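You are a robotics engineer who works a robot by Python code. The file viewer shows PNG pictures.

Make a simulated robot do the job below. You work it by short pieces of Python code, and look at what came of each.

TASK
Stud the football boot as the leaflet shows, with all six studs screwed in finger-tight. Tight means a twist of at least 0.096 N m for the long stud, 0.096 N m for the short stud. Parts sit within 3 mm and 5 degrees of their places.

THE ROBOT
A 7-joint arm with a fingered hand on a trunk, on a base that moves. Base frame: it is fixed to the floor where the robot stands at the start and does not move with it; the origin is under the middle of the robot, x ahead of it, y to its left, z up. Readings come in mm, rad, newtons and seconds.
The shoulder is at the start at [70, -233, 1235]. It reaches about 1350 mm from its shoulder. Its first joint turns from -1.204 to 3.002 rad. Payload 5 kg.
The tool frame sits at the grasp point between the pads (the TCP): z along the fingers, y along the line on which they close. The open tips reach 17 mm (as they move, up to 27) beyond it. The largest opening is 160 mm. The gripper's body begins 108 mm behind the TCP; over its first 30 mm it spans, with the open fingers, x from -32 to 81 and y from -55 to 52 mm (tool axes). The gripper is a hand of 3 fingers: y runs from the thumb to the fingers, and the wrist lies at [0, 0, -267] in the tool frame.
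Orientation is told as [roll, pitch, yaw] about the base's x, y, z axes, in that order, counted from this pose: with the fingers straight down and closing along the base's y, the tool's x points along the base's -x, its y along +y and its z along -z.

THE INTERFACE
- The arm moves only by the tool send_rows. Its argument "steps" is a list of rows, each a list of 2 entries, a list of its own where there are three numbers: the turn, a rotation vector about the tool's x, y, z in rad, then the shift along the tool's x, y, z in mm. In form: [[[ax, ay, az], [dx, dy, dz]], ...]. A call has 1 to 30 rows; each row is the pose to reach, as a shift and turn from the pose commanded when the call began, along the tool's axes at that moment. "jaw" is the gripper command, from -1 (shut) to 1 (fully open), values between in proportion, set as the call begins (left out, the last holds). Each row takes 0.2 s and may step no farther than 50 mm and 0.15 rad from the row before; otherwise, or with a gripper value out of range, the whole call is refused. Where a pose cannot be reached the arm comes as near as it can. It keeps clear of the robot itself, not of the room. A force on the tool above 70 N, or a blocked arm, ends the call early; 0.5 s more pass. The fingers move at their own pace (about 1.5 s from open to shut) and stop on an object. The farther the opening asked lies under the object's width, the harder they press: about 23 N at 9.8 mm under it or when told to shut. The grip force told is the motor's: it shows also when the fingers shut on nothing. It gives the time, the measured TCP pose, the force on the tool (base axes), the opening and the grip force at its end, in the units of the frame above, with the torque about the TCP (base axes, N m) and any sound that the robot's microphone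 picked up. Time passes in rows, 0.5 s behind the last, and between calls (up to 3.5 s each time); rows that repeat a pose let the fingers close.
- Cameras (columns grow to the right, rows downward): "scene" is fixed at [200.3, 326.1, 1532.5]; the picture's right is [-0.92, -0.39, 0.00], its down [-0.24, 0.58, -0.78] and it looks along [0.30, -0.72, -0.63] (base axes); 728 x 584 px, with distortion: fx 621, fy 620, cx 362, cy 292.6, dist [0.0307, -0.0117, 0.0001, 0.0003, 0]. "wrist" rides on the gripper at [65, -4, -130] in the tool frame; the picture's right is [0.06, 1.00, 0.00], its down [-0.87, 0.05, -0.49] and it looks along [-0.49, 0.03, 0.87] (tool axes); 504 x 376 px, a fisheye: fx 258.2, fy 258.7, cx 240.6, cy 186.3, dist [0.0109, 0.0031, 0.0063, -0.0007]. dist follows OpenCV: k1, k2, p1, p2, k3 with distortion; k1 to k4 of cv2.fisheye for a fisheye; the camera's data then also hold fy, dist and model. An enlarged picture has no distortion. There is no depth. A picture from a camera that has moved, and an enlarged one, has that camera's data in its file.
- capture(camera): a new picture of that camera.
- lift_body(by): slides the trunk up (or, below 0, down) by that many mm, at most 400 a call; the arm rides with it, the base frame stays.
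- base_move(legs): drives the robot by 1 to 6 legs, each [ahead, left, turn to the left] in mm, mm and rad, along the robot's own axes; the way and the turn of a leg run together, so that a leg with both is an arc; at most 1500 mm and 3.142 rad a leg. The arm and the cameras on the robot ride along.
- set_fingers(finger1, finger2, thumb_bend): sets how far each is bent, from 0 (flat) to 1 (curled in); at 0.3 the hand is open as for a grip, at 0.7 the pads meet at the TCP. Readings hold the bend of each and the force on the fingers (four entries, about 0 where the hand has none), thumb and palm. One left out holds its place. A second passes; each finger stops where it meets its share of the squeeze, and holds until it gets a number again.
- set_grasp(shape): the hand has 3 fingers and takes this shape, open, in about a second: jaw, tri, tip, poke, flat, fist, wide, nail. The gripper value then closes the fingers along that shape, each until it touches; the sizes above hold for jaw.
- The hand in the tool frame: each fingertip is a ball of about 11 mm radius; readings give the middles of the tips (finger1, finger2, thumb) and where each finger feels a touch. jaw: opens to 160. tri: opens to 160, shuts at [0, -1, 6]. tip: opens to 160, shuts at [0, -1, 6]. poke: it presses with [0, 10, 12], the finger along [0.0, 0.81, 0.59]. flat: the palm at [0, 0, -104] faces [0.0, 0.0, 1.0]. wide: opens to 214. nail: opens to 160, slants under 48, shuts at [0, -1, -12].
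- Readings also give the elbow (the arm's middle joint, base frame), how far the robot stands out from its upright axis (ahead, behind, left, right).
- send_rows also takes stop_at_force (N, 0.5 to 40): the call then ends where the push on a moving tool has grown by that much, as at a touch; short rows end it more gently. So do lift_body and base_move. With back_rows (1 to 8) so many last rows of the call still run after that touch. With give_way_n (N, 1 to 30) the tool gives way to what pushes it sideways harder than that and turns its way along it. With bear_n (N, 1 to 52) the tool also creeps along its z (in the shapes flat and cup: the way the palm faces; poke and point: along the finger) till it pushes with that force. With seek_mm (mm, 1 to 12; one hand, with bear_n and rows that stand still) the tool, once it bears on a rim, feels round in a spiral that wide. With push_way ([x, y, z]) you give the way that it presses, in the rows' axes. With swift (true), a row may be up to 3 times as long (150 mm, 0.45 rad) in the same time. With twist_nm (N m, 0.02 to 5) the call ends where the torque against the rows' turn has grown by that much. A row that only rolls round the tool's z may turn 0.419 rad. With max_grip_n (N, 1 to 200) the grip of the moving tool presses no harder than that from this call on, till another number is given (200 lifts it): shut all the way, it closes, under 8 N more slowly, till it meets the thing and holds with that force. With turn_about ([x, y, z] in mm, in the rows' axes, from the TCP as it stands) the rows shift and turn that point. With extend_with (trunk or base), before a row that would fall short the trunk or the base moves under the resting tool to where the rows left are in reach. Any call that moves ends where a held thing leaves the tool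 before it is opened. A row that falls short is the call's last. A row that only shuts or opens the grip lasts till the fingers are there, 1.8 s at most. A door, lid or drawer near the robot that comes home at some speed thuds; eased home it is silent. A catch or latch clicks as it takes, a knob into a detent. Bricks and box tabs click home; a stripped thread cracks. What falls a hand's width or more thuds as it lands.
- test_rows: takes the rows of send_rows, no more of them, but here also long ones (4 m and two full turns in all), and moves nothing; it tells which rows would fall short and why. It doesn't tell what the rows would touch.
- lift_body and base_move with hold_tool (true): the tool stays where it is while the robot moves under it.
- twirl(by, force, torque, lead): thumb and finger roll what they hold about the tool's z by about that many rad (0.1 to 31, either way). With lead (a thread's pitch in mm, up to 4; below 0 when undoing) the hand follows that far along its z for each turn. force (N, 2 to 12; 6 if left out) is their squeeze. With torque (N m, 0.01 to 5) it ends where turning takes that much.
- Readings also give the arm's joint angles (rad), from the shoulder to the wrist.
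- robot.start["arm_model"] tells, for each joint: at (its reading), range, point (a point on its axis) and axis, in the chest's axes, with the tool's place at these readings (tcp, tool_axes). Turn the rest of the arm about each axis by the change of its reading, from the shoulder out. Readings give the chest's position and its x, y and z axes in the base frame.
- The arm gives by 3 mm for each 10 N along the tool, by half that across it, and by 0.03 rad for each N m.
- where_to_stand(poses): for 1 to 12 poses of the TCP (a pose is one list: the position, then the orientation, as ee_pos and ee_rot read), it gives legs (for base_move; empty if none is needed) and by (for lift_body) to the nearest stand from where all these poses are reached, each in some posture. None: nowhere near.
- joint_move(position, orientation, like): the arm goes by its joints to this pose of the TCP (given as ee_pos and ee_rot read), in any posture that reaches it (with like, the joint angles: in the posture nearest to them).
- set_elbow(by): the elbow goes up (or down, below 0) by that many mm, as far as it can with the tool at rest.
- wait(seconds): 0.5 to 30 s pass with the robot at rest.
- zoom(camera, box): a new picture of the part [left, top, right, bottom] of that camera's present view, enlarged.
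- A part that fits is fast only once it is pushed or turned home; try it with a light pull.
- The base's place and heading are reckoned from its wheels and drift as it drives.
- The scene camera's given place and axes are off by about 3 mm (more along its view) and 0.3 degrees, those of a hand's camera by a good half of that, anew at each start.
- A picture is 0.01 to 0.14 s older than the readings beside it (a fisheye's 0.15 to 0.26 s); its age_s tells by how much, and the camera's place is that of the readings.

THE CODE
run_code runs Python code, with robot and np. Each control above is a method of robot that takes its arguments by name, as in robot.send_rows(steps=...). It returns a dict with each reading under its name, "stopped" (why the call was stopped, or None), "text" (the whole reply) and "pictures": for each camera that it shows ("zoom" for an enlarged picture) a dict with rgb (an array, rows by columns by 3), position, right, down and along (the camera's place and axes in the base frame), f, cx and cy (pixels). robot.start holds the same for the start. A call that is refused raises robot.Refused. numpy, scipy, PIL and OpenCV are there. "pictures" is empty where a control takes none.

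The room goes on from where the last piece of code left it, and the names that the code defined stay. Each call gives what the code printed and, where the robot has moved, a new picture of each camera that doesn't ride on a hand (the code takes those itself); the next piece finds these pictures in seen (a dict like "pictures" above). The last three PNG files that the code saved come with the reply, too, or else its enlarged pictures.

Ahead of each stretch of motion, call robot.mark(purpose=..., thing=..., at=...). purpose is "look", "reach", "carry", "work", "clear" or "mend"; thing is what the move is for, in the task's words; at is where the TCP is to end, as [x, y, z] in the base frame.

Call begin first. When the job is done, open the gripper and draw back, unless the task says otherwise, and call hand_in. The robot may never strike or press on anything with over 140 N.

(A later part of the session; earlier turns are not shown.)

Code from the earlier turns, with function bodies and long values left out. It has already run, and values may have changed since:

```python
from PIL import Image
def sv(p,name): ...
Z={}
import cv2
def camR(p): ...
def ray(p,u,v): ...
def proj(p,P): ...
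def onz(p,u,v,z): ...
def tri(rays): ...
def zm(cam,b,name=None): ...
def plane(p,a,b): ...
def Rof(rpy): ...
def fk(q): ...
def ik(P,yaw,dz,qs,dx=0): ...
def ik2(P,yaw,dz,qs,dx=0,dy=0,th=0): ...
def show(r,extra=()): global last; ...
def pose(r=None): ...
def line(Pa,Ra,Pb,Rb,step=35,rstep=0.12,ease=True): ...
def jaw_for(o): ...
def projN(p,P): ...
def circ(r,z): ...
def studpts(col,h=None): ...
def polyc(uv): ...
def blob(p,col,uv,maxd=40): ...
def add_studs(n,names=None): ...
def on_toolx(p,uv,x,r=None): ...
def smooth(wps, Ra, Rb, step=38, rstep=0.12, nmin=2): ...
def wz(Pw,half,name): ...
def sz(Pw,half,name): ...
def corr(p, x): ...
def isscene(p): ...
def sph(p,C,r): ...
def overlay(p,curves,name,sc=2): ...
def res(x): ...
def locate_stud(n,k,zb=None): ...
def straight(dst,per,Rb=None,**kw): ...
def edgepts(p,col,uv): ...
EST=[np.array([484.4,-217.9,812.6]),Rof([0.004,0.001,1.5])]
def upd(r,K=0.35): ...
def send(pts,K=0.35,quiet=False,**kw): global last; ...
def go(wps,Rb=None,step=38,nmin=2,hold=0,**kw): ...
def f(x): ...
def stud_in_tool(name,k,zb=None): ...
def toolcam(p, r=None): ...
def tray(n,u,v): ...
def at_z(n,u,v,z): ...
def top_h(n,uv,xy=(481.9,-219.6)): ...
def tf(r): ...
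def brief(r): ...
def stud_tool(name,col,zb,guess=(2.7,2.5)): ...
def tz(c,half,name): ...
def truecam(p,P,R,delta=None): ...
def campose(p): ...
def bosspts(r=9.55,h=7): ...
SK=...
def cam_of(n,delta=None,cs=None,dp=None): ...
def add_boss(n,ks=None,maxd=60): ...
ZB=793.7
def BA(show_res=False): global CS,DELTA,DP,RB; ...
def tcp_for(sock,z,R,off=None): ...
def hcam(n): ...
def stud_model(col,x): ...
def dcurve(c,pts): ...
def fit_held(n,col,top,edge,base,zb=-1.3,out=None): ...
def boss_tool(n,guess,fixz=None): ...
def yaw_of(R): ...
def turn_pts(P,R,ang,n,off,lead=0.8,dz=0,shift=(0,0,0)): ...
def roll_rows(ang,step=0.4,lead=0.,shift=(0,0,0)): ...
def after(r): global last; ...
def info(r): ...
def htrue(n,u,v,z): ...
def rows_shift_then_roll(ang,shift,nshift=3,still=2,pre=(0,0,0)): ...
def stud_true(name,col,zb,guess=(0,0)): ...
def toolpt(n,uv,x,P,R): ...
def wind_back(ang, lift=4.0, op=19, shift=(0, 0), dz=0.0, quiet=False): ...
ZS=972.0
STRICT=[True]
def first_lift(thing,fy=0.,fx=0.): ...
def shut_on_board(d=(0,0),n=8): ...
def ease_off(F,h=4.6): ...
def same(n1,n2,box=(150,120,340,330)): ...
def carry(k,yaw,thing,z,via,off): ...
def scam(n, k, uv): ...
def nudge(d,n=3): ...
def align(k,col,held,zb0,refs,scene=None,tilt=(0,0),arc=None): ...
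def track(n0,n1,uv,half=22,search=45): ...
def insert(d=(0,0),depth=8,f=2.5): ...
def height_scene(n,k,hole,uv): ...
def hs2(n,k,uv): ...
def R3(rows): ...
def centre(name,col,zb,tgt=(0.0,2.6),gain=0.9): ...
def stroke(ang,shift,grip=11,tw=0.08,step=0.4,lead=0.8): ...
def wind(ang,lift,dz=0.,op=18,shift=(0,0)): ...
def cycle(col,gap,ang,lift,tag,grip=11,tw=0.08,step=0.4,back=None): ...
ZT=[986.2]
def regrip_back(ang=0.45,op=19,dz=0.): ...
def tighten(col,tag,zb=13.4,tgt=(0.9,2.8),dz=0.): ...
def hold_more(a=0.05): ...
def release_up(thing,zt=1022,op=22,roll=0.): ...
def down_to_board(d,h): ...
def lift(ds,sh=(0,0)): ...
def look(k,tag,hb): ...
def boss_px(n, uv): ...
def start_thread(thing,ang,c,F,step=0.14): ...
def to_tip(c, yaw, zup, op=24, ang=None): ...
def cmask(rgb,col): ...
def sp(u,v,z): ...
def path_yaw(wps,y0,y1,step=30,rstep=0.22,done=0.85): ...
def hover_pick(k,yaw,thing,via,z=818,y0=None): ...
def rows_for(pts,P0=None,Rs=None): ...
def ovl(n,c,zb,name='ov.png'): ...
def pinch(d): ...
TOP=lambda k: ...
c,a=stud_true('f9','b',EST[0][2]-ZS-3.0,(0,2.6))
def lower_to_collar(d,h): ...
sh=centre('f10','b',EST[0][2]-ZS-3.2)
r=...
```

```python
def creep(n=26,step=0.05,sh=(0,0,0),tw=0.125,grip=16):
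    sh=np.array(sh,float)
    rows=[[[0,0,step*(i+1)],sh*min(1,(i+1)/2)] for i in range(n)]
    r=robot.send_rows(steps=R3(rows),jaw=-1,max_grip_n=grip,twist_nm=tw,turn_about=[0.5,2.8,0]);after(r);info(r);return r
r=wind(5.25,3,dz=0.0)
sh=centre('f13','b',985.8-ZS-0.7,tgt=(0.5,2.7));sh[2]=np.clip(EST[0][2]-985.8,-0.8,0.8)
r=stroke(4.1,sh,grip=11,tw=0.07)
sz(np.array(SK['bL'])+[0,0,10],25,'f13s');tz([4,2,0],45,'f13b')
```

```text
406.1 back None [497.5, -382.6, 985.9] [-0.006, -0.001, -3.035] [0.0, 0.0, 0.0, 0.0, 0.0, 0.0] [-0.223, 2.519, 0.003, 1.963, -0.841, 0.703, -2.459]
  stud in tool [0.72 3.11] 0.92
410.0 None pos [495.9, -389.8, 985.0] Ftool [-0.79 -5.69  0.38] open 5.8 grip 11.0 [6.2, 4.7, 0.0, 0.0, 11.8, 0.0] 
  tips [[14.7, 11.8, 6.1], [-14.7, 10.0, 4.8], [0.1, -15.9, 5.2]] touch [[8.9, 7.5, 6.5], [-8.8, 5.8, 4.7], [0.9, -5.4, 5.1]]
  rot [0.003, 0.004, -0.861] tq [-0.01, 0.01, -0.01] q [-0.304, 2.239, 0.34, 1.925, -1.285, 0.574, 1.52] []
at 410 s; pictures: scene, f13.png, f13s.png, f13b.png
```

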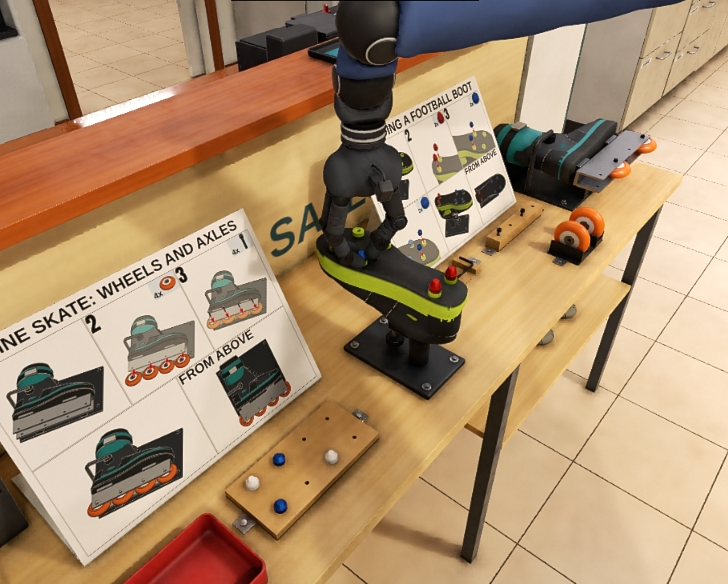

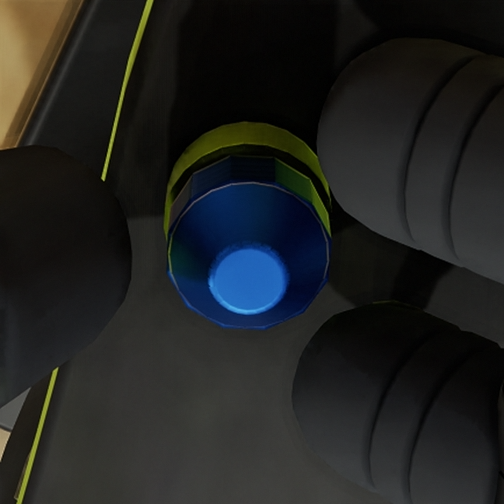

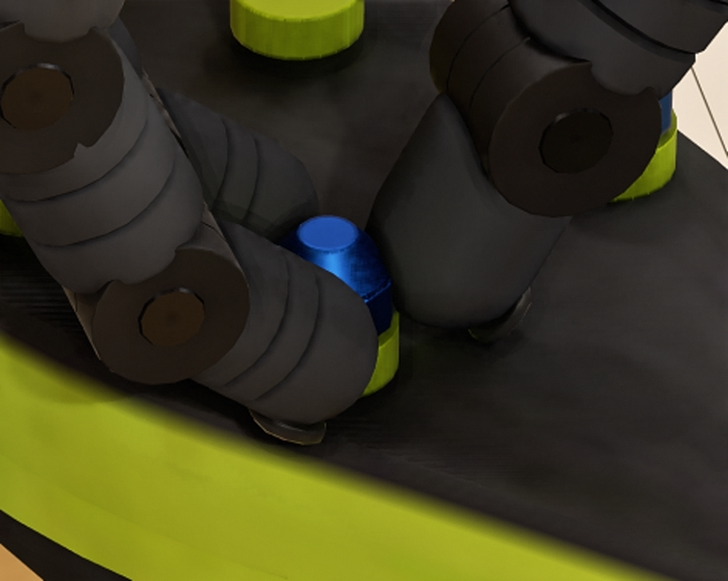

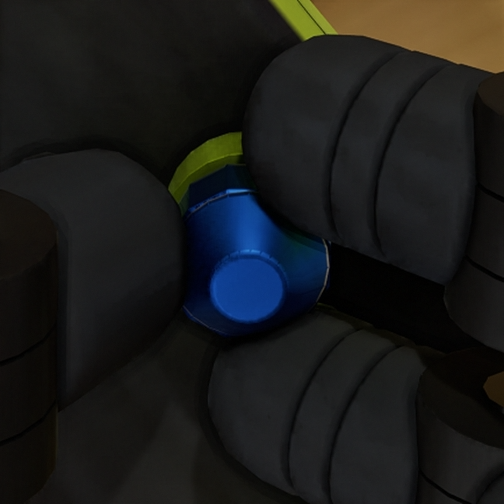

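```python
r=creep(n=25,step=0.052,sh=(-0.1,-0.9,0.2))
sz(np.array(SK['bL'])+[0,0,10],25,'f14s');tz([4,2,0],45,'f14b')
```

```text
414.3 stopped in row 16: the torque grew by the amount asked; the commanded pose is now the measured one pos [494.2, -387.9, 985.4] Ftool [-2.22 -0.41 -0.1 ] open 4.6 grip 15.8 [14.1, 9.4, 0.1, 0.0, 14.7, 0.1] 
  tips [[14.7, 11.8, 6.1], [-14.7, 10.9, 5.3], [0.6, -12.4, 4.8]] touch [[8.3, 9.1, 6.4], [-7.7, 7.4, 3.9], [0.6, -3.8, 5.2]]
  rot [-0.004, 0.003, -1.61] tq [0.01, -0.02, 0.08] q [-0.281, 2.276, 0.286, 1.937, -1.23, 0.593, 2.29] []
at 414 s; pictures: scene, f14s.png, f14b.png
```

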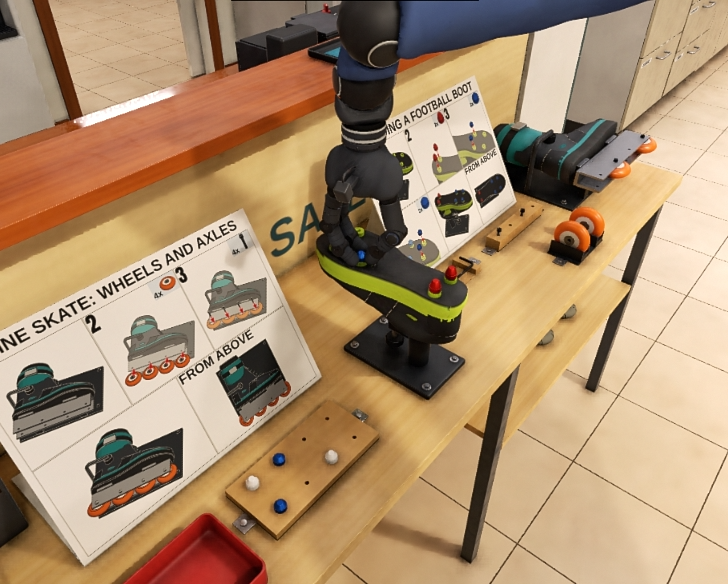

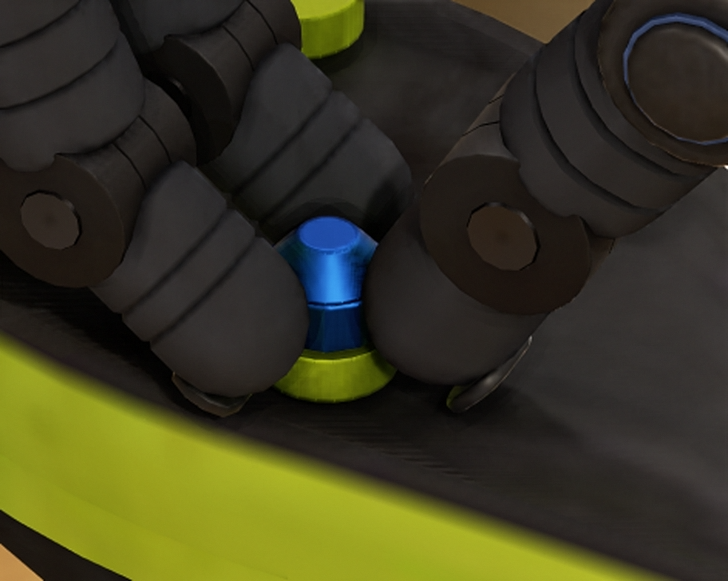

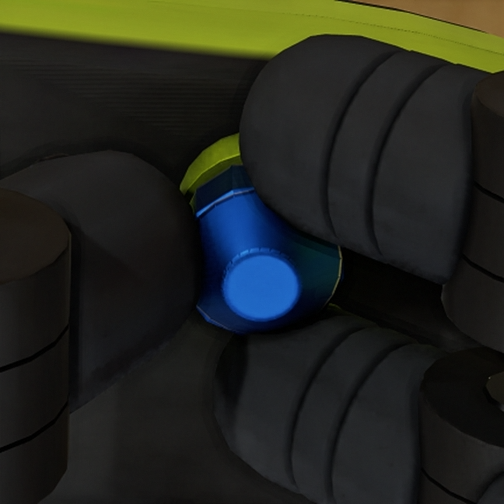

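```python
r=hold_more(0.06)
```

```text
415.3 None pos [494.1, -387.6, 985.4] Ftool [ 0.97 -2.7  -0.05] open 4.5 grip 16.0 [18.2, 8.9, 0.0, 0.0, 15.7, 0.0] 
  tips [[14.7, 11.8, 6.1], [-14.7, 10.9, 5.3], [0.6, -12.4, 4.8]] touch [[6.9, 9.1, 5.8], [-7.4, 9.7, 5.1], [1.3, -4.3, 4.7]]
  rot [-0.003, -0.001, -1.67] tq [-0.03, -0.01, 0.12] q [-0.283, 2.274, 0.291, 1.937, -1.236, 0.59, 2.349] []
at 415 s; pictures: scene
```

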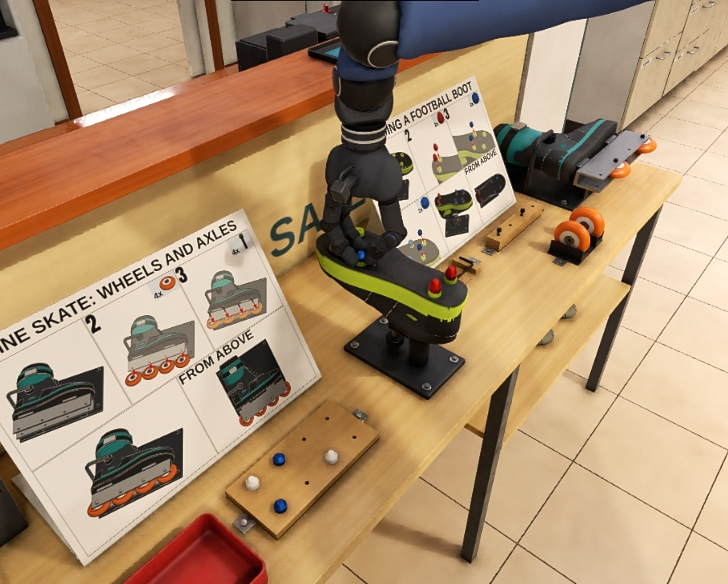

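```python
r=hold_more(0.045)
```

```text
416.1 None pos [492.5, -387.6, 985.3] Ftool [-1.74 -2.36  0.04] open 4.3 grip 16.2 [16.2, 10.4, 0.0, 0.1, 14.8, 0.1] 
  tips [[14.7, 11.8, 6.1], [-14.7, 10.9, 5.3], [0.6, -12.4, 4.8]] touch [[7.5, 8.8, 6.1], [-8.7, 8.5, 3.7], [1.0, -3.5, 5.2]]
  rot [-0.007, 0.002, -1.715] tq [-0.05, -0.05, 0.12] q [-0.286, 2.272, 0.295, 1.936, -1.239, 0.592, 2.389] []
at 416 s; pictures: scene
```

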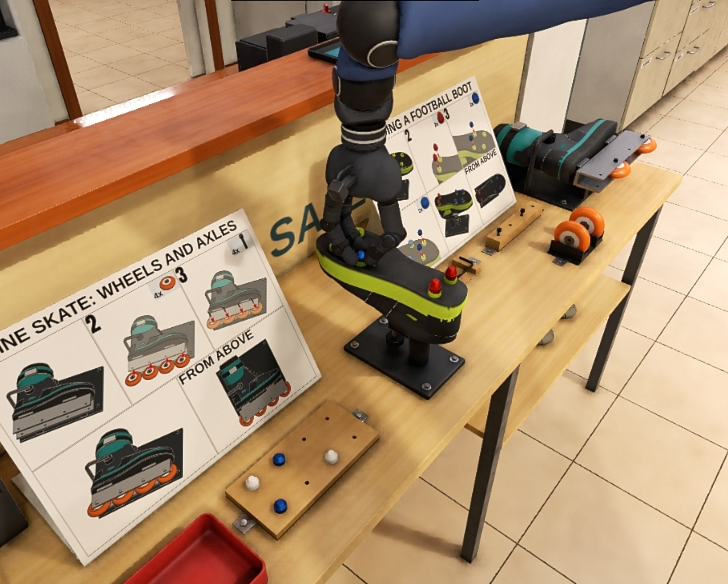

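```python
sz(np.array(SK['bL'])+[0,0,10],25,'f15s');tz([4,2,0],45,'f15b')
a=np.hstack([np.asarray(Z[n]['rgb'])[190:410,240:420] for n in('f14s','f15s')]).astype(np.uint8)
Image.fromarray(cv2.resize((255*(a/255.)**0.6).astype(np.uint8),None,fx=3,fy=3,interpolation=cv2.INTER_CUBIC)).save('c1.png')
a=np.hstack([np.asarray(Z[n]['rgb'])[130:350,160:370] for n in('f14b','f15b')]).astype(np.uint8)
Image.fromarray(cv2.resize((255*(a/255.)**0.6).astype(np.uint8),None,fx=3,fy=3,interpolation=cv2.INTER_CUBIC)).save('c2.png')
```

```text
at 416 s; pictures: f15b.png, c1.png, c2.png
```

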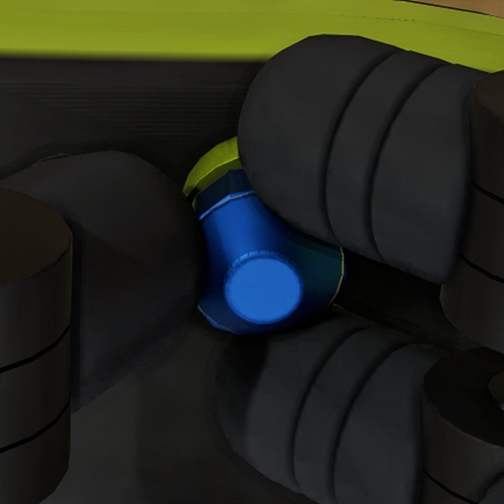

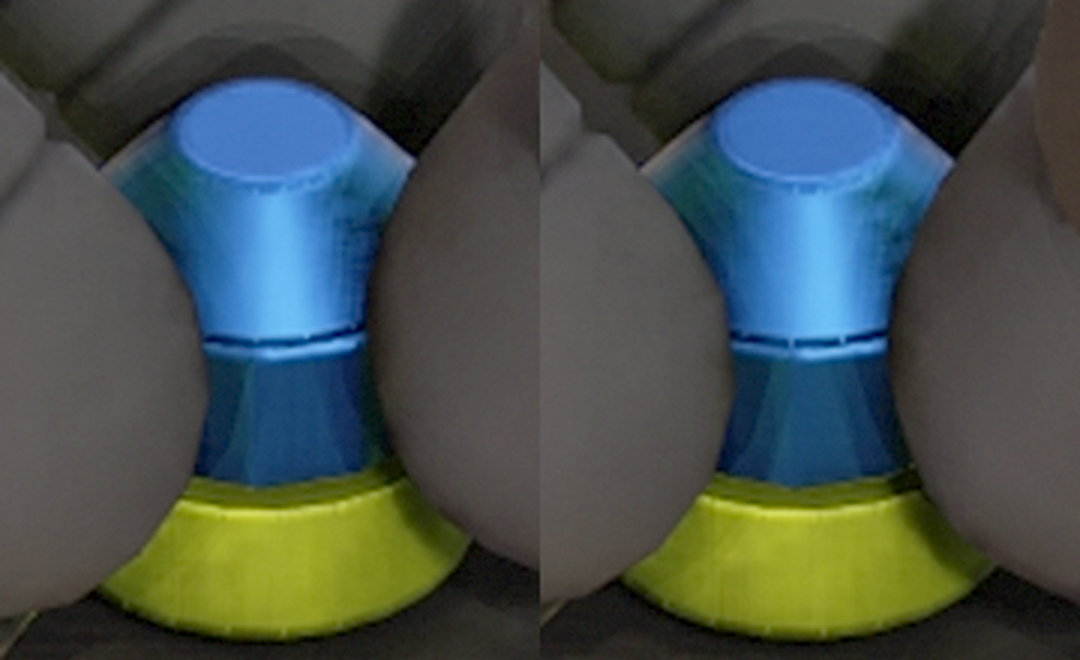

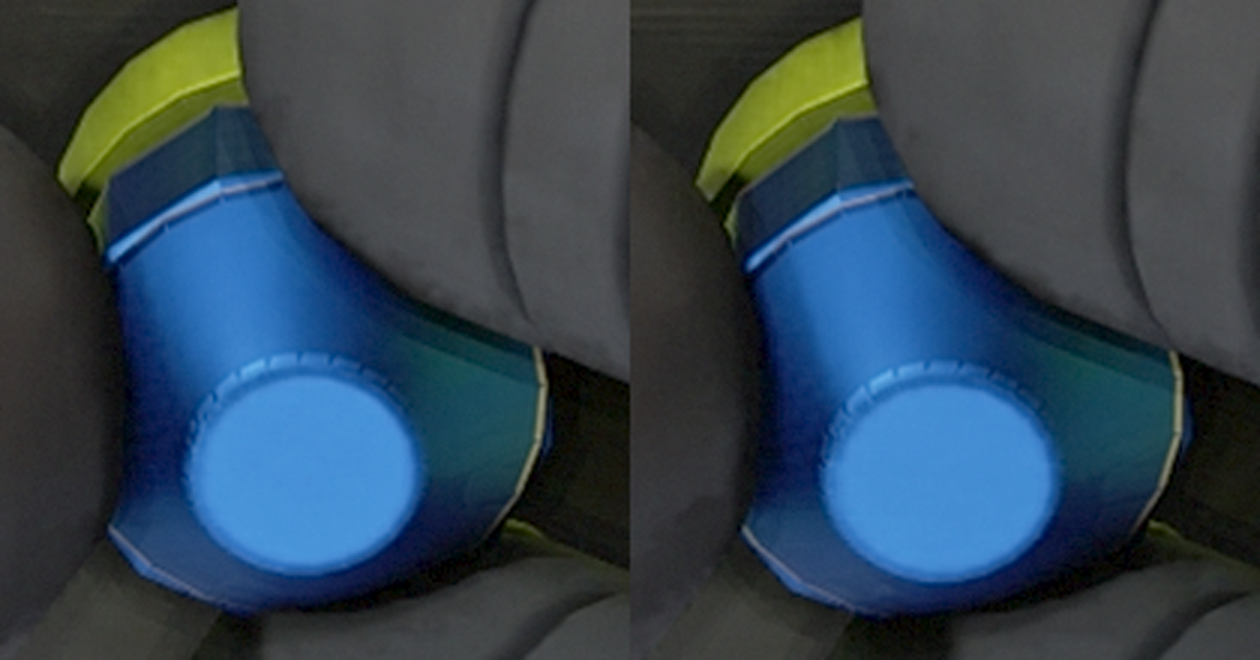

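```python
def firm(a=0.06,grip=20,sh=(0,0,0)):
    rows=[[[0,0,0],sh],[[0,0,a/3],sh],[[0,0,2*a/3],sh]]+[[[0,0,a],sh]]*2
    r=robot.send_rows(steps=R3(rows),jaw=-1,max_grip_n=grip,turn_about=[0.8,3.5,0]);after(r);info(r);return r
r=firm(0.06,20,(-0.2,-0.2,0))
sz(np.array(SK['bL'])+[0,0,10],25,'f16s')
```

```text
417.2 None pos [492.5, -387.2, 985.3] Ftool [ 1.73 -5.97 -0.16] open 4.1 grip 19.8 [20.7, 11.0, 0.0, 0.0, 19.6, 0.0] 
  tips [[14.6, 10.7, 4.4], [-14.7, 10.9, 5.3], [-0.1, -12.8, 3.9]] touch [[8.7, 9.1, 6.2], [-7.9, 9.2, 4.6], [0.1, -4.6, 4.5]]
  rot [-0.006, 0.002, -1.774] tq [-0.01, 0.04, 0.17] q [-0.288, 2.269, 0.3, 1.936, -1.244, 0.592, 2.449] []
at 417 s; pictures: scene, f16s.png
```

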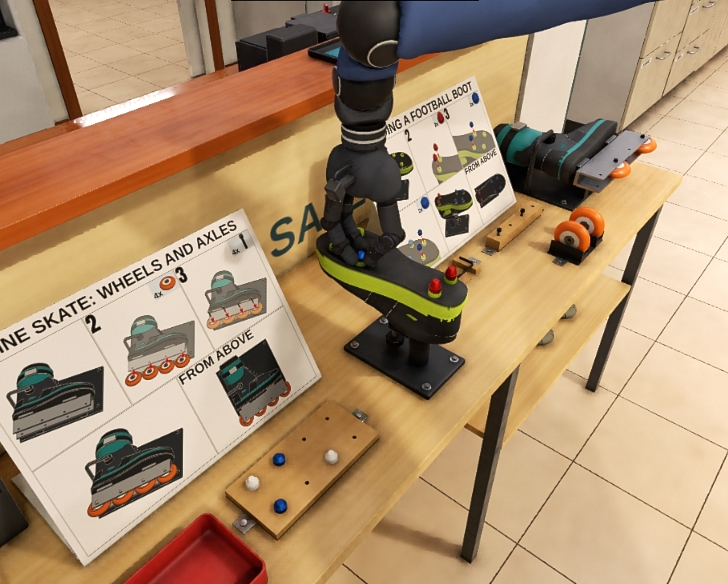

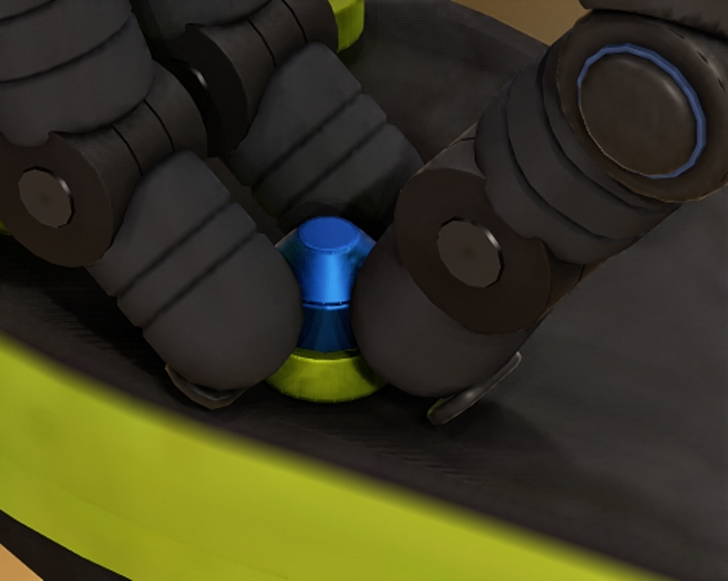

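```python
r=release_up('short blue stud, left ball socket',1020,roll=-0.3);info(r)
r=robot.set_grasp(shape='nail');after(r)
sz(np.array(SK['bL'])+[0,0,10],25,'f17s')
r=hover_pick('b2',1.95,'third short blue stud',[[480,-250,1018]])
STRICT[0]=True
tz([-5,0,15],60,'g0');print(stud_true('g0','b',EST[0][2]-ZB,(-7.8,0)),EST[0])
```

```text
419.9 None pos [492.8, -387.5, 1020.3] Ftool [ 1.25  0.61 -1.  ] open 23.0 grip 0.1 [0.0, 0.0, 0.0, 0.1, 0.0, 0.0] 
  tips [[14.2, 21.8, 6.2], [-15.6, 21.3, 6.2], [0.1, -22.6, 4.6]] touch None
  rot [-0.003, 0.004, -1.479] tq [0.0, 0.02, -0.03] q [-0.246, 2.314, 0.279, 1.909, -1.251, 0.651, 2.129] []
23 rows
425.8 None pos [514.2, -129.2, 816.9] Ftool [-0.32 -0.02  0.7 ] open 17.3 grip 0.0 [0.0, 0.0, 0.0, 0.0, 0.0, 0.0] 
  tips [[15.6, 19.4, -11.8], [-15.0, 19.2, -11.7], [0.2, -21.0, -13.9]] touch None
  rot [0.0, 0.0, 1.952] tq [-0.01, -0.01, -0.02] q [-0.812, 2.419, 0.737, 2.142, -1.052, 0.311, -0.684] []
(array([-8.711,  0.734]), np.float64(0.8697397770271037)) [ 513.893 -129.142  817.615]
at 426 s; pictures: scene, f17s.png, g0.png
```

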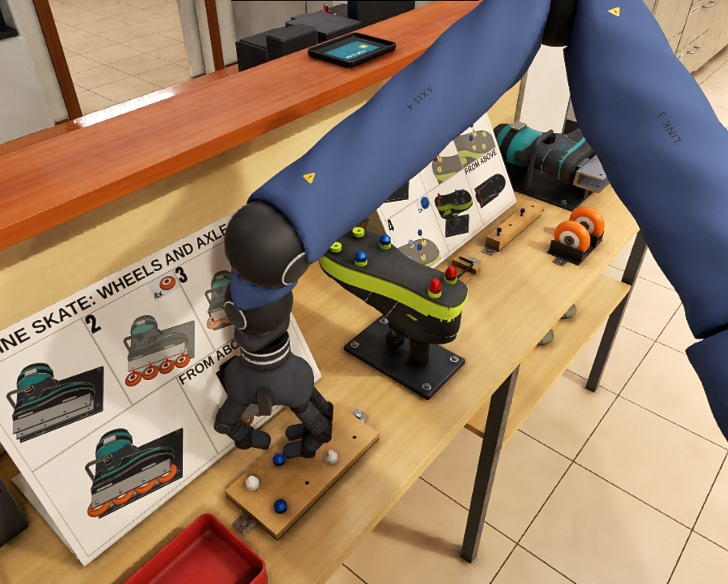

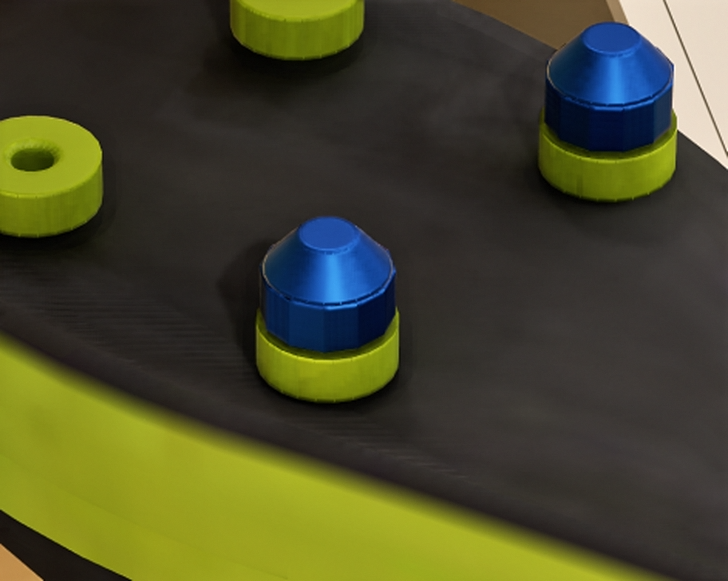

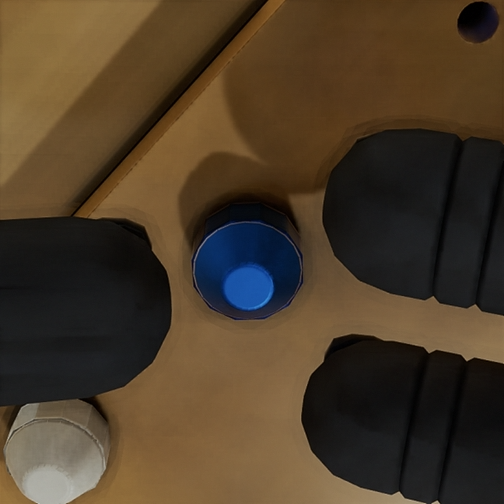

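```python
r=down_to_board((-0.9,-0.1),EST[0][2]-792.5)
tz([-5,0,-12],50,'g1');c,a=stud_true('g1','b',-1.3,(-7.7,0));print(c,a)
```

```text
428.7 stopped in row 12: the force on the tool changed by as much as was asked; the commanded pose now lies on the row's line, as far along as the tool got pos [513.1, -129.1, 791.9] Ftool [-0.26 -0.43 -1.7 ] open 18.0 grip 0.1 [0.3, 0.3, 0.0, 0.1, 0.8, 0.0] 
  tips [[15.6, 19.4, -11.8], [-15.0, 19.2, -11.7], [0.2, -21.0, -13.9]] touch [[14.7, 18.3, -1.7], [-15.7, 18.3, -2.4], [0.1, -21.0, -1.9]]
  rot [0.0, 0.0, 1.952] tq [0.0, 0.06, -0.02] q [-0.852, 2.419, 0.735, 2.142, -1.037, 0.271, -0.681] []
[-7.074  0.905] 0.8882077843092032
at 429 s; pictures: scene, g1.png
```

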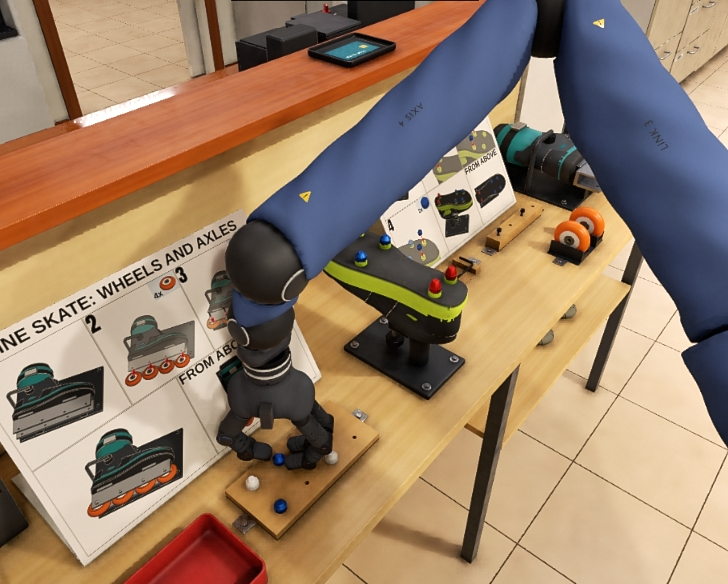

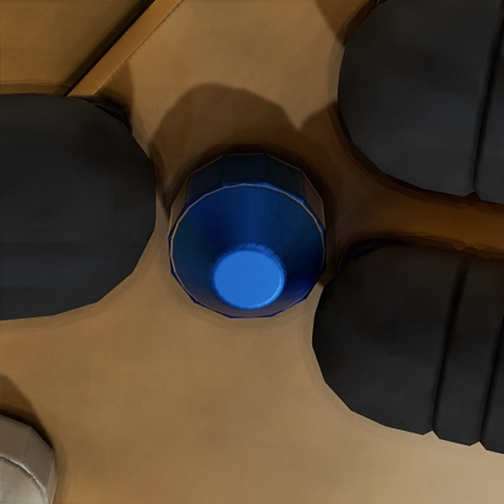

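```python
r=pinch((1.0,0.75))
tz([-5,0,-12],50,'g2')
```

```text
430.2 None pos [514.0, -130.5, 792.4] Ftool [-0.39 -0.49 -1.83] open 6.9 grip 9.4 [0.0, 7.6, 0.1, 0.0, 7.5, 0.0] 
  tips [[15.2, 6.1, -13.6], [-15.4, 15.5, -11.8], [-0.1, -16.1, -14.2]] touch [None, [-11.1, 12.0, -3.5], [-5.1, -8.6, -3.5]]
  rot [0.0, 0.0, 1.952] tq [0.04, 0.08, 0.01] q [-0.852, 2.417, 0.733, 2.142, -1.037, 0.271, -0.682] []
at 430 s; pictures: scene, g2.png
```

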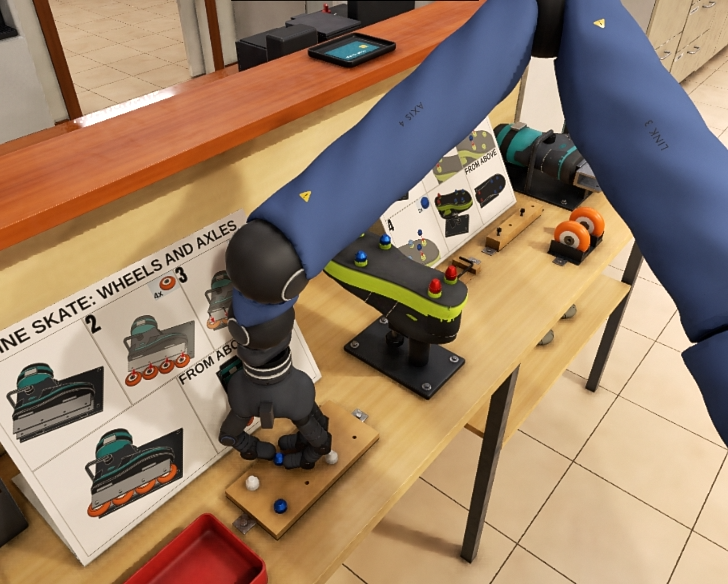

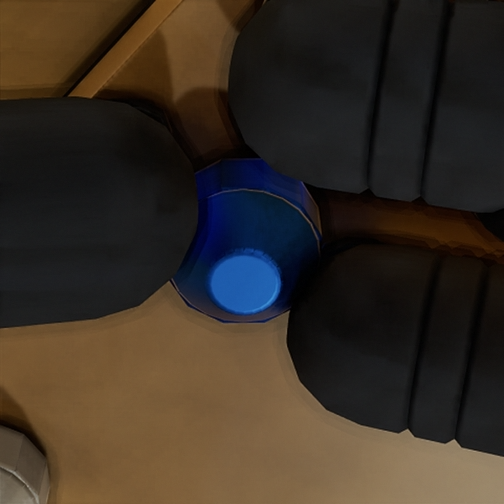

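```python
robot.mark(purpose='carry',thing='third short blue stud to the right toe socket',at=[538.,-465.,978.])
r=lift([1,2,3,4,5.2])
tz([-5,0,-12],50,'g3');uv3,s=track('g2','g3',(245,284));print(uv3,s)
assert s>0.75 and np.hypot(uv3[0]-245,uv3[1]-284)<10 and np.linalg.norm(tf(r)[:2])<1.5
r=lift([1,2.2,4,6.5,9])
tz([-5,0,-12],50,'g4');uv,s=track('g3','g4',uv3);print(uv,s)
hb=htrue('g4',uv[0],uv[1],-13.7);print(hb)
NRM=np.array([0.955,-0.296,0]);EDGE=730.
def over_clear(pts):
    out=[]
    for P,R in pts:
        n=max((P+R@np.array([83,y,-130]))@NRM for y in(-26,18));out.append(max(EDGE-n,1147-(P[2]+145)))
    return np.array(out)
Rb=Rof([0,0,2.35]);tg=tcp_for(SK['tR'],985,Rb,np.array([hb[0],hb[1],0]))
pts=smooth([EST[0],EST[0]+[0,0,110],[475,-270,1030],[497,-415,1012],tg+[-8,3,15],tg],EST[1],Rb,step=34)
print(len(pts),over_clear(pts).round(0));print(np.array([p[0] for p in pts]).round(0))
print(robot.test_rows(steps=rows_for(pts,*EST))['text'])
```

```text
431.8 None pos [514.1, -129.6, 796.8] Ftool [-0.37 -0.64  0.55] open 3.3 grip 9.9 [0.1, 6.8, 0.0, 0.0, 7.7, 0.0] 
  tips [[14.3, 4.5, -14.4], [-15.7, 16.4, -10.9], [0.2, -16.1, -12.4]] touch [None, [-9.8, 8.6, -3.6], [-5.5, -7.4, -3.9]]
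  rot [0.0, -0.001, 1.952] tq [-0.04, 0.01, -0.03] q [-0.843, 2.417, 0.733, 2.143, -1.04, 0.278, -0.682] []
(np.int64(251), np.int64(278)) 0.9059838056564331
433.2 None pos [512.5, -129.3, 805.0] Ftool [-0.09  0.16 -0.01] open 3.4 grip 9.9 [0.1, 7.4, 0.0, 0.0, 7.2, 0.0] 
  tips [[14.3, 4.5, -14.4], [-15.1, 16.8, -11.0], [0.2, -16.1, -12.4]] touch [None, [-10.2, 9.5, -4.5], [-6.5, -7.4, -3.7]]
  rot [0.0, -0.001, 1.953] tq [-0.01, -0.04, 0.02] q [-0.829, 2.417, 0.735, 2.145, -1.045, 0.291, -0.681] []
(np.int64(251), np.int64(279)) 0.8845070600509644
[ -6.552   1.27  -13.7  ]
19 [193. 180. 158. 128. 126. 124. 122. 120. 118. 114. 105.  92.  77.  61.  43.  21.   4.  13.  17.]
[[ 512. -129.  809.]
 [ 512. -129.  822.]
 [ 512. -129.  844.]
 [ 512. -130.  874.]
 [ 510. -137.  906.]
 [ 506. -155.  933.]
 [ 499. -179.  955.]
 [ 493. -204.  976.]
 [ 486. -229.  996.]
 [ 481. -256. 1014.]
 [ 480. -287. 1023.]
 [ 483. -320. 1023.]
 [ 487. -352. 1020.]
 [ 493. -385. 1016.]
 [ 502. -416. 1011.]
 [ 517. -441. 1005.]
 [ 529. -457.  998.]
 [ 537. -463.  989.]
 [ 539. -463.  985.]]
every row is in reach
fingertips at the last pose, as now bent (base frame): [[545.0, -477.0, 1001.0], [515.0, -465.0, 997.0], [549.0, -453.0, 999.0]]
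at 433 s; pictures: scene, g3.png, g4.png
```

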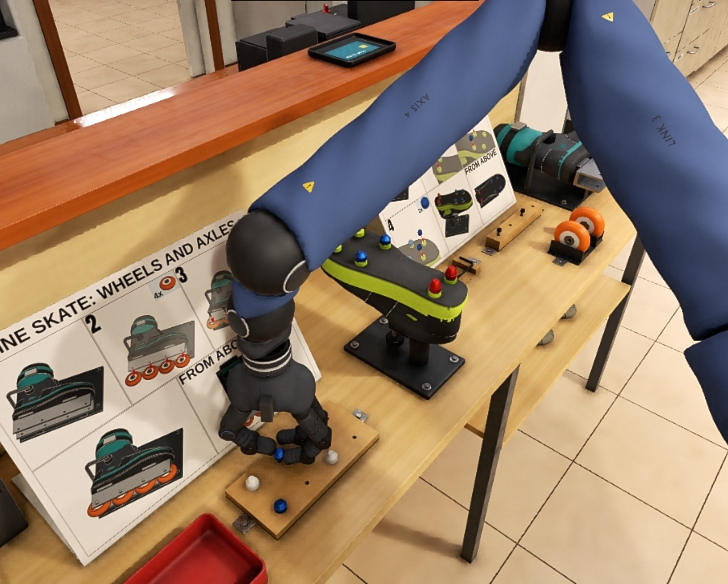

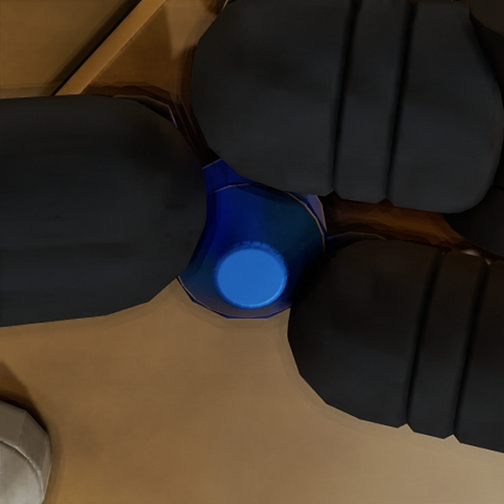

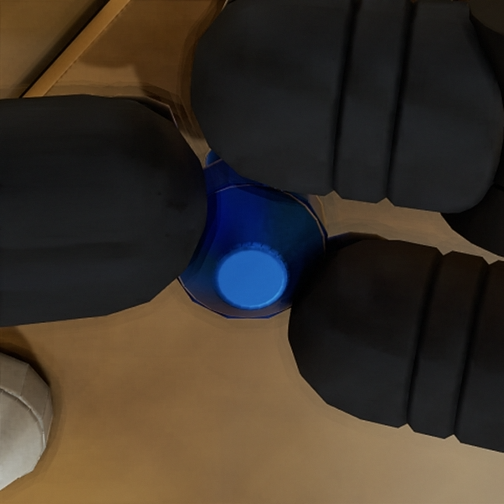

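```python
def carry2(k,yaw,z,via,nroll=4):
    Rb=Rof([0,0,yaw]);tg=tcp_for(SK[k],z,Rb,np.array([hb[0],hb[1],0]));y0=yaw_of(EST[1])
    base=smooth([EST[0]]+via+[tg+[-5,2,7],tg],np.eye(3),np.eye(3),step=30);n=len(base)
    base=base+[base[-1]]
    w=np.r_[np.zeros(n+1-nroll),np.cumsum([0.6]+[1]*(nroll-2)+[0.5])];w=w/w[-1]
    return [(P,Rof([0,0,y0+(yaw-y0)*x])) for (P,_),x in zip(base,w)]
pts=carry2('tR',2.3,985,[EST[0]+[0,0,110],[475,-270,1026],[490,-390,1008],[516,-443,996]])
print(len(pts),over_clear(pts).round(0));print(np.array([p[0] for p in pts]).round(0)[-9:])
t=robot.test_rows(steps=rows_for(pts,*EST))['text'];assert t.startswith('every row'),t
assert over_clear(pts).min()>11
r=send(pts+[pts[-1]],quiet=True);info(r)
look('tR','g5',hb)
```

```text
22 [193. 183. 165. 141. 130. 129. 128. 128. 127. 125. 123. 117. 107.  95.  82.  67.  49.  31.  14.  14.  17.  17.]
[[ 484. -340. 1016.]
 [ 488. -368. 1011.]
 [ 495. -397. 1006.]
 [ 506. -423. 1001.]
 [ 518. -444.  996.]
 [ 529. -457.  993.]
 [ 536. -463.  988.]
 [ 538. -464.  985.]
 [ 538. -464.  985.]]
438.2 None pos [537.4, -465.3, 986.0] Ftool [-0.23 -0.34 -0.2 ] open 3.6 grip 9.8 [0.0, 8.0, 0.0, 0.1, 7.9, 0.0] 
  tips [[14.3, 4.5, -14.4], [-14.2, 15.9, -11.4], [0.2, -16.1, -12.4]] touch [None, [-10.2, 9.7, -4.2], [-5.9, -8.5, -3.5]]
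  rot [0.0, 0.002, 2.296] tq [0.01, 0.0, -0.02] q [-0.33, 2.33, 0.178, 1.751, -1.169, 0.642, -1.777] []
at 438 s; pictures: scene, g5.png, g5z.png, g5s.png
```

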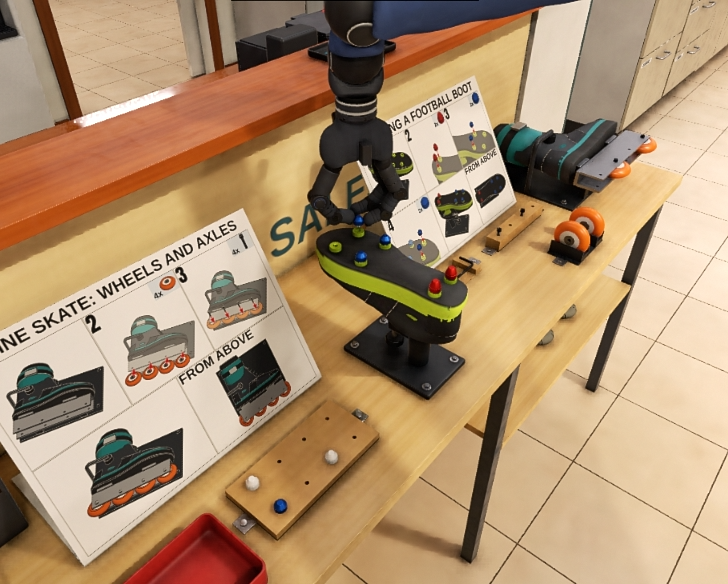

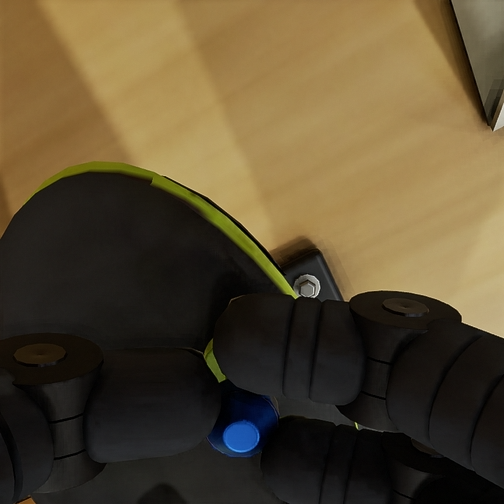

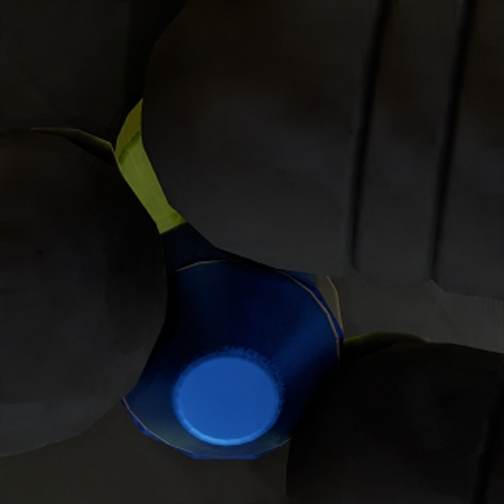

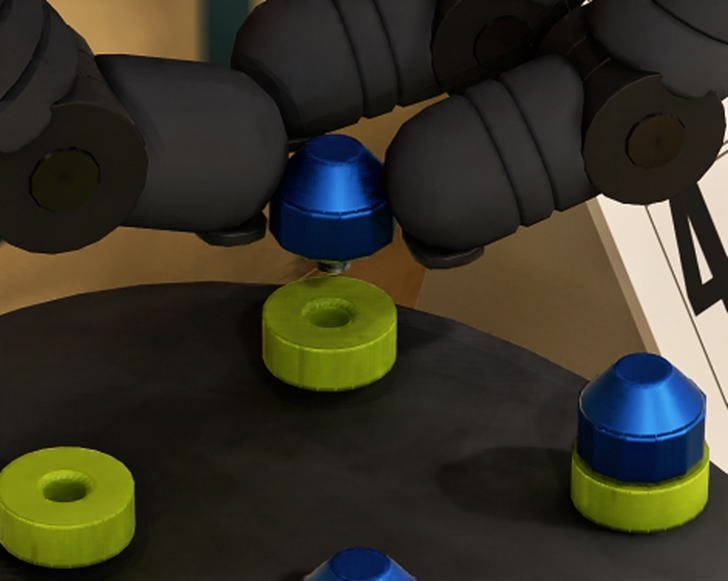

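```python
def crop(n,box,sc,name,g=0.6):
    a=np.asarray(Z[n]['rgb'])[box[1]:box[3],box[0]:box[2]].astype(np.uint8)
    Image.fromarray(cv2.resize((255*(a/255.)**g).astype(np.uint8),None,fx=sc,fy=sc,interpolation=cv2.INTER_CUBIC)).save(name)
crop('g5z',(90,80,210,240),5,'c1.png')
zm('wrist',[0,0,504,376],'g5f')
print(align('tR','b',('g5z',227,400),-0.3,[],('g5s',(329,313),(333.5,150)),(0,0.1),arc=('g5z',[(122,163),(130,145),(140,133)])))
```

```text
hand [ 536.9 -462.8  986. ] zb -0.6 top [ -6.6   0.9 -13.6] res [-0.4  0.5  0.4 -0.3  0.1  0.   0.3  0.2  0.3]
socket - tip (tool) [ 1.53 -0.31  8.33]
(array([ 1.526, -0.307,  8.328]), array([ -6.59 ,   0.923, -13.617]))
at 438 s; pictures: c1.png, g5f.png
```

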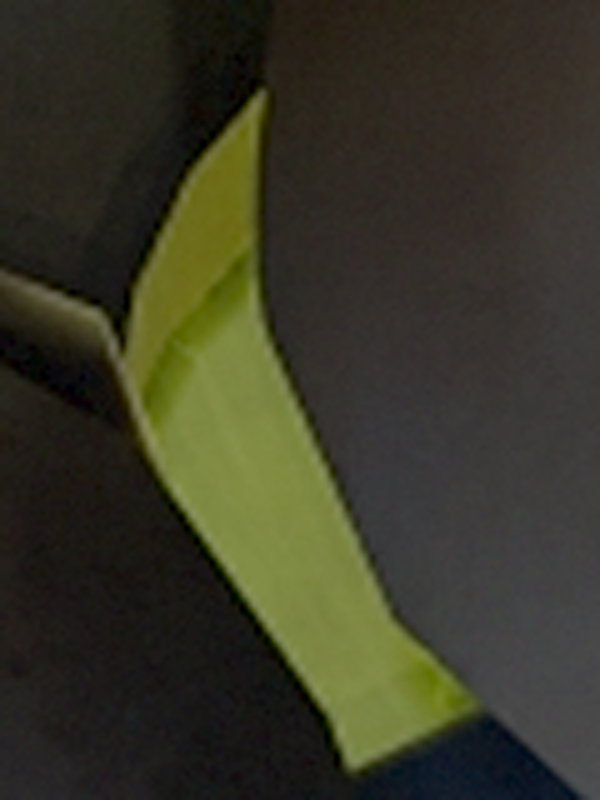

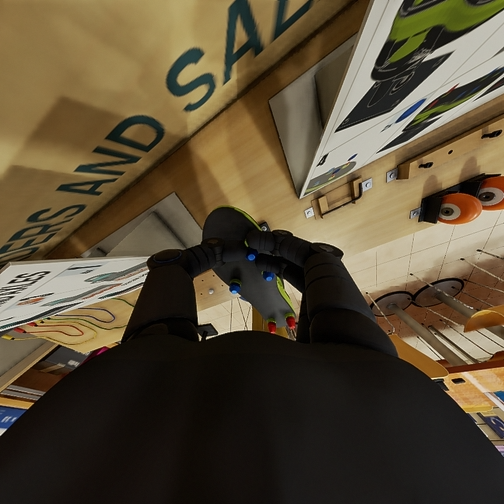

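```python
tz([-45,0,0],62,'g5r')
print(RB)
q=hcam('g5r');R=Rof([0,0,yaw_of(EST[1])])
for k in('bL','bR'): print(k,projN(q,[R.T@(TOP(k)-EST[0])]))
```

```text
9.440608694846162
bL [[122.791 400.529]]
bR [[418.514 289.017]]
at 438 s; pictures: g5r.png
```

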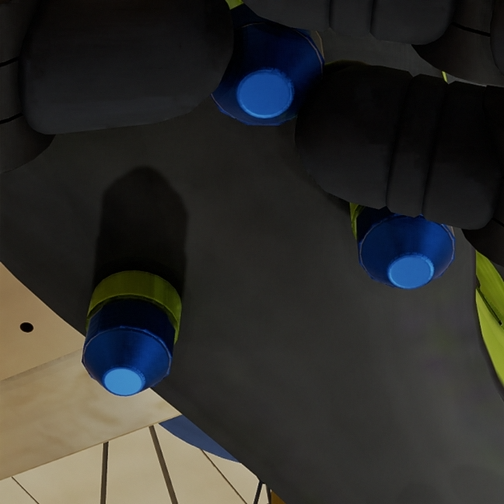

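```python
arc=('g5z',[(118.5,158),(124,146.5),(132,136.5),(139,128.5)])
refs=[('g5r',TOP('bL'),np.array([124,381.])),('g5r',TOP('bR'),np.array([410,271.5]))]
sc=('g5s',(329,313),(333.5,150))
align('tR','b',('g5z',227,400),-0.3,refs,sc,(0,0.1),arc=arc)
align('tR','b',('g5z',227,400),-0.3,refs,sc,(0,0.1))
align('tR','b',('g5z',227,400),-0.3,[],sc,(0,0.1),arc=arc);
```

```text
hand [ 537.2 -463.6  988.6] zb 1.5 top [ -7.9   1.  -11.5] res [-0.3  0.2  2.2  1.5 -0.1  1.1  2.7  0.2  2.  -0.7  0.   0.1  0.1  0. ]
socket - tip (tool) [ 2.06 -0.68  8.8 ]
hand [ 537.2 -463.6  988.6] zb 1.5 top [ -7.9   1.  -11.5] res [-0.3  0.2  2.2  1.5 -0.1  1.1  2.7  0.1  2.  -0.7]
socket - tip (tool) [ 2.07 -0.69  8.81]
hand [ 536.5 -462.5  986. ] zb -0.9 top [ -6.4   0.9 -13.9] res [-0.6  0.7  0.4 -0.5  0.7 -0.   0.3  0.4  0.1  0.1]
socket - tip (tool) [ 1.92 -0.34  8.58]
at 438 s; pictures: none, as the robot has not moved
```

```python
r=nudge([1.7,-0.6,5.7]);tz([-45,0,0],62,'g6r');tz([hb[0]+4,hb[1],0],26,'g6z');sz(np.array(SK['tR'])+[0,0,10],25,'g6s')
```

```text
439.1 None pos [539.7, -465.2, 980.3] Ftool [-0.15 -0.13  0.7 ] open 3.6 grip 9.7 [0.0, 8.1, 0.0, 0.0, 8.0, 0.0] 
  tips [[14.3, 4.5, -14.4], [-14.2, 15.9, -11.4], [0.2, -16.1, -12.4]] touch [None, [-10.1, 8.6, -3.6], [-5.6, -7.9, -3.0]]
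at 439 s; pictures: scene, g6r.png, g6z.png, g6s.png
```

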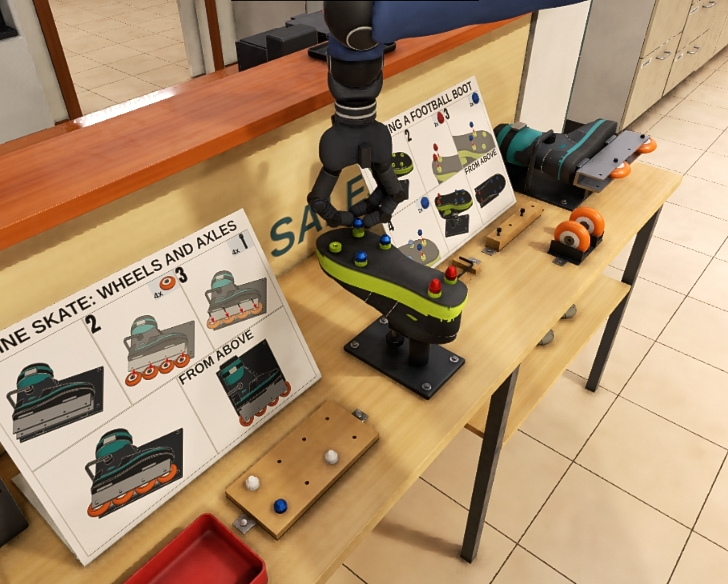

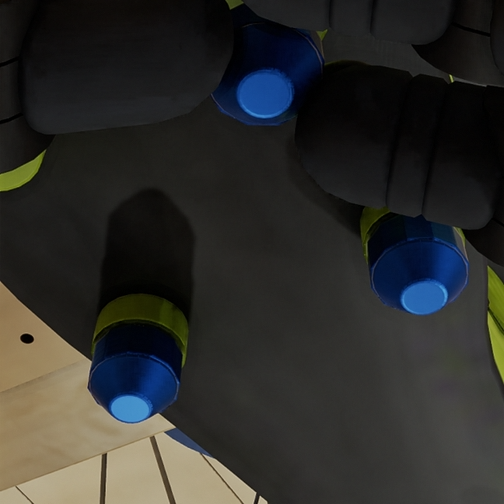

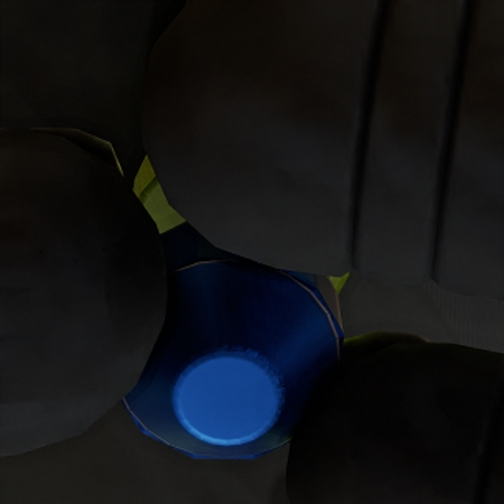

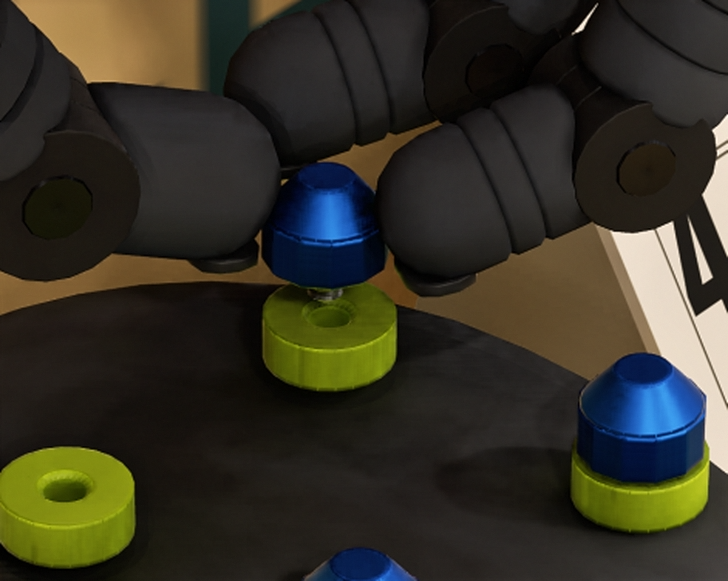

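```python
crop('g6z',(110,130,210,240),6,'c1.png')
refs=[('g6r',TOP('bL'),np.array([129.5,408.])),('g6r',TOP('bR'),np.array([423.5,297.]))]
sc=('g6s',(329,313),(325,178))
align('tR','b',('g6z',227,400),-0.3,refs,sc,(0,0.1))
align('tR','b',('g6z',227,400),-0.3,[],sc,(0,0.1),arc=('g6z',[(139,194),(146,185),(155,177)]));
```

```text
hand [ 538.6 -463.2  983.1] zb 1.0 top [ -7.6   1.  -12. ] res [-0.4  0.7  2.3  1.1 -1.1  0.6  1.8 -0.   0.6 -0.3]
socket - tip (tool) [1.12 0.66 3.87]
hand [ 538.7 -464.1  980.3] zb -0.6 top [ -6.6   0.9 -13.6] res [-0.4  0.4  0.4 -0.2  0.1  0.   0.2  0.1  0.2]
socket - tip (tool) [-0.59  0.22  2.64]
at 439 s; pictures: c1.png
```

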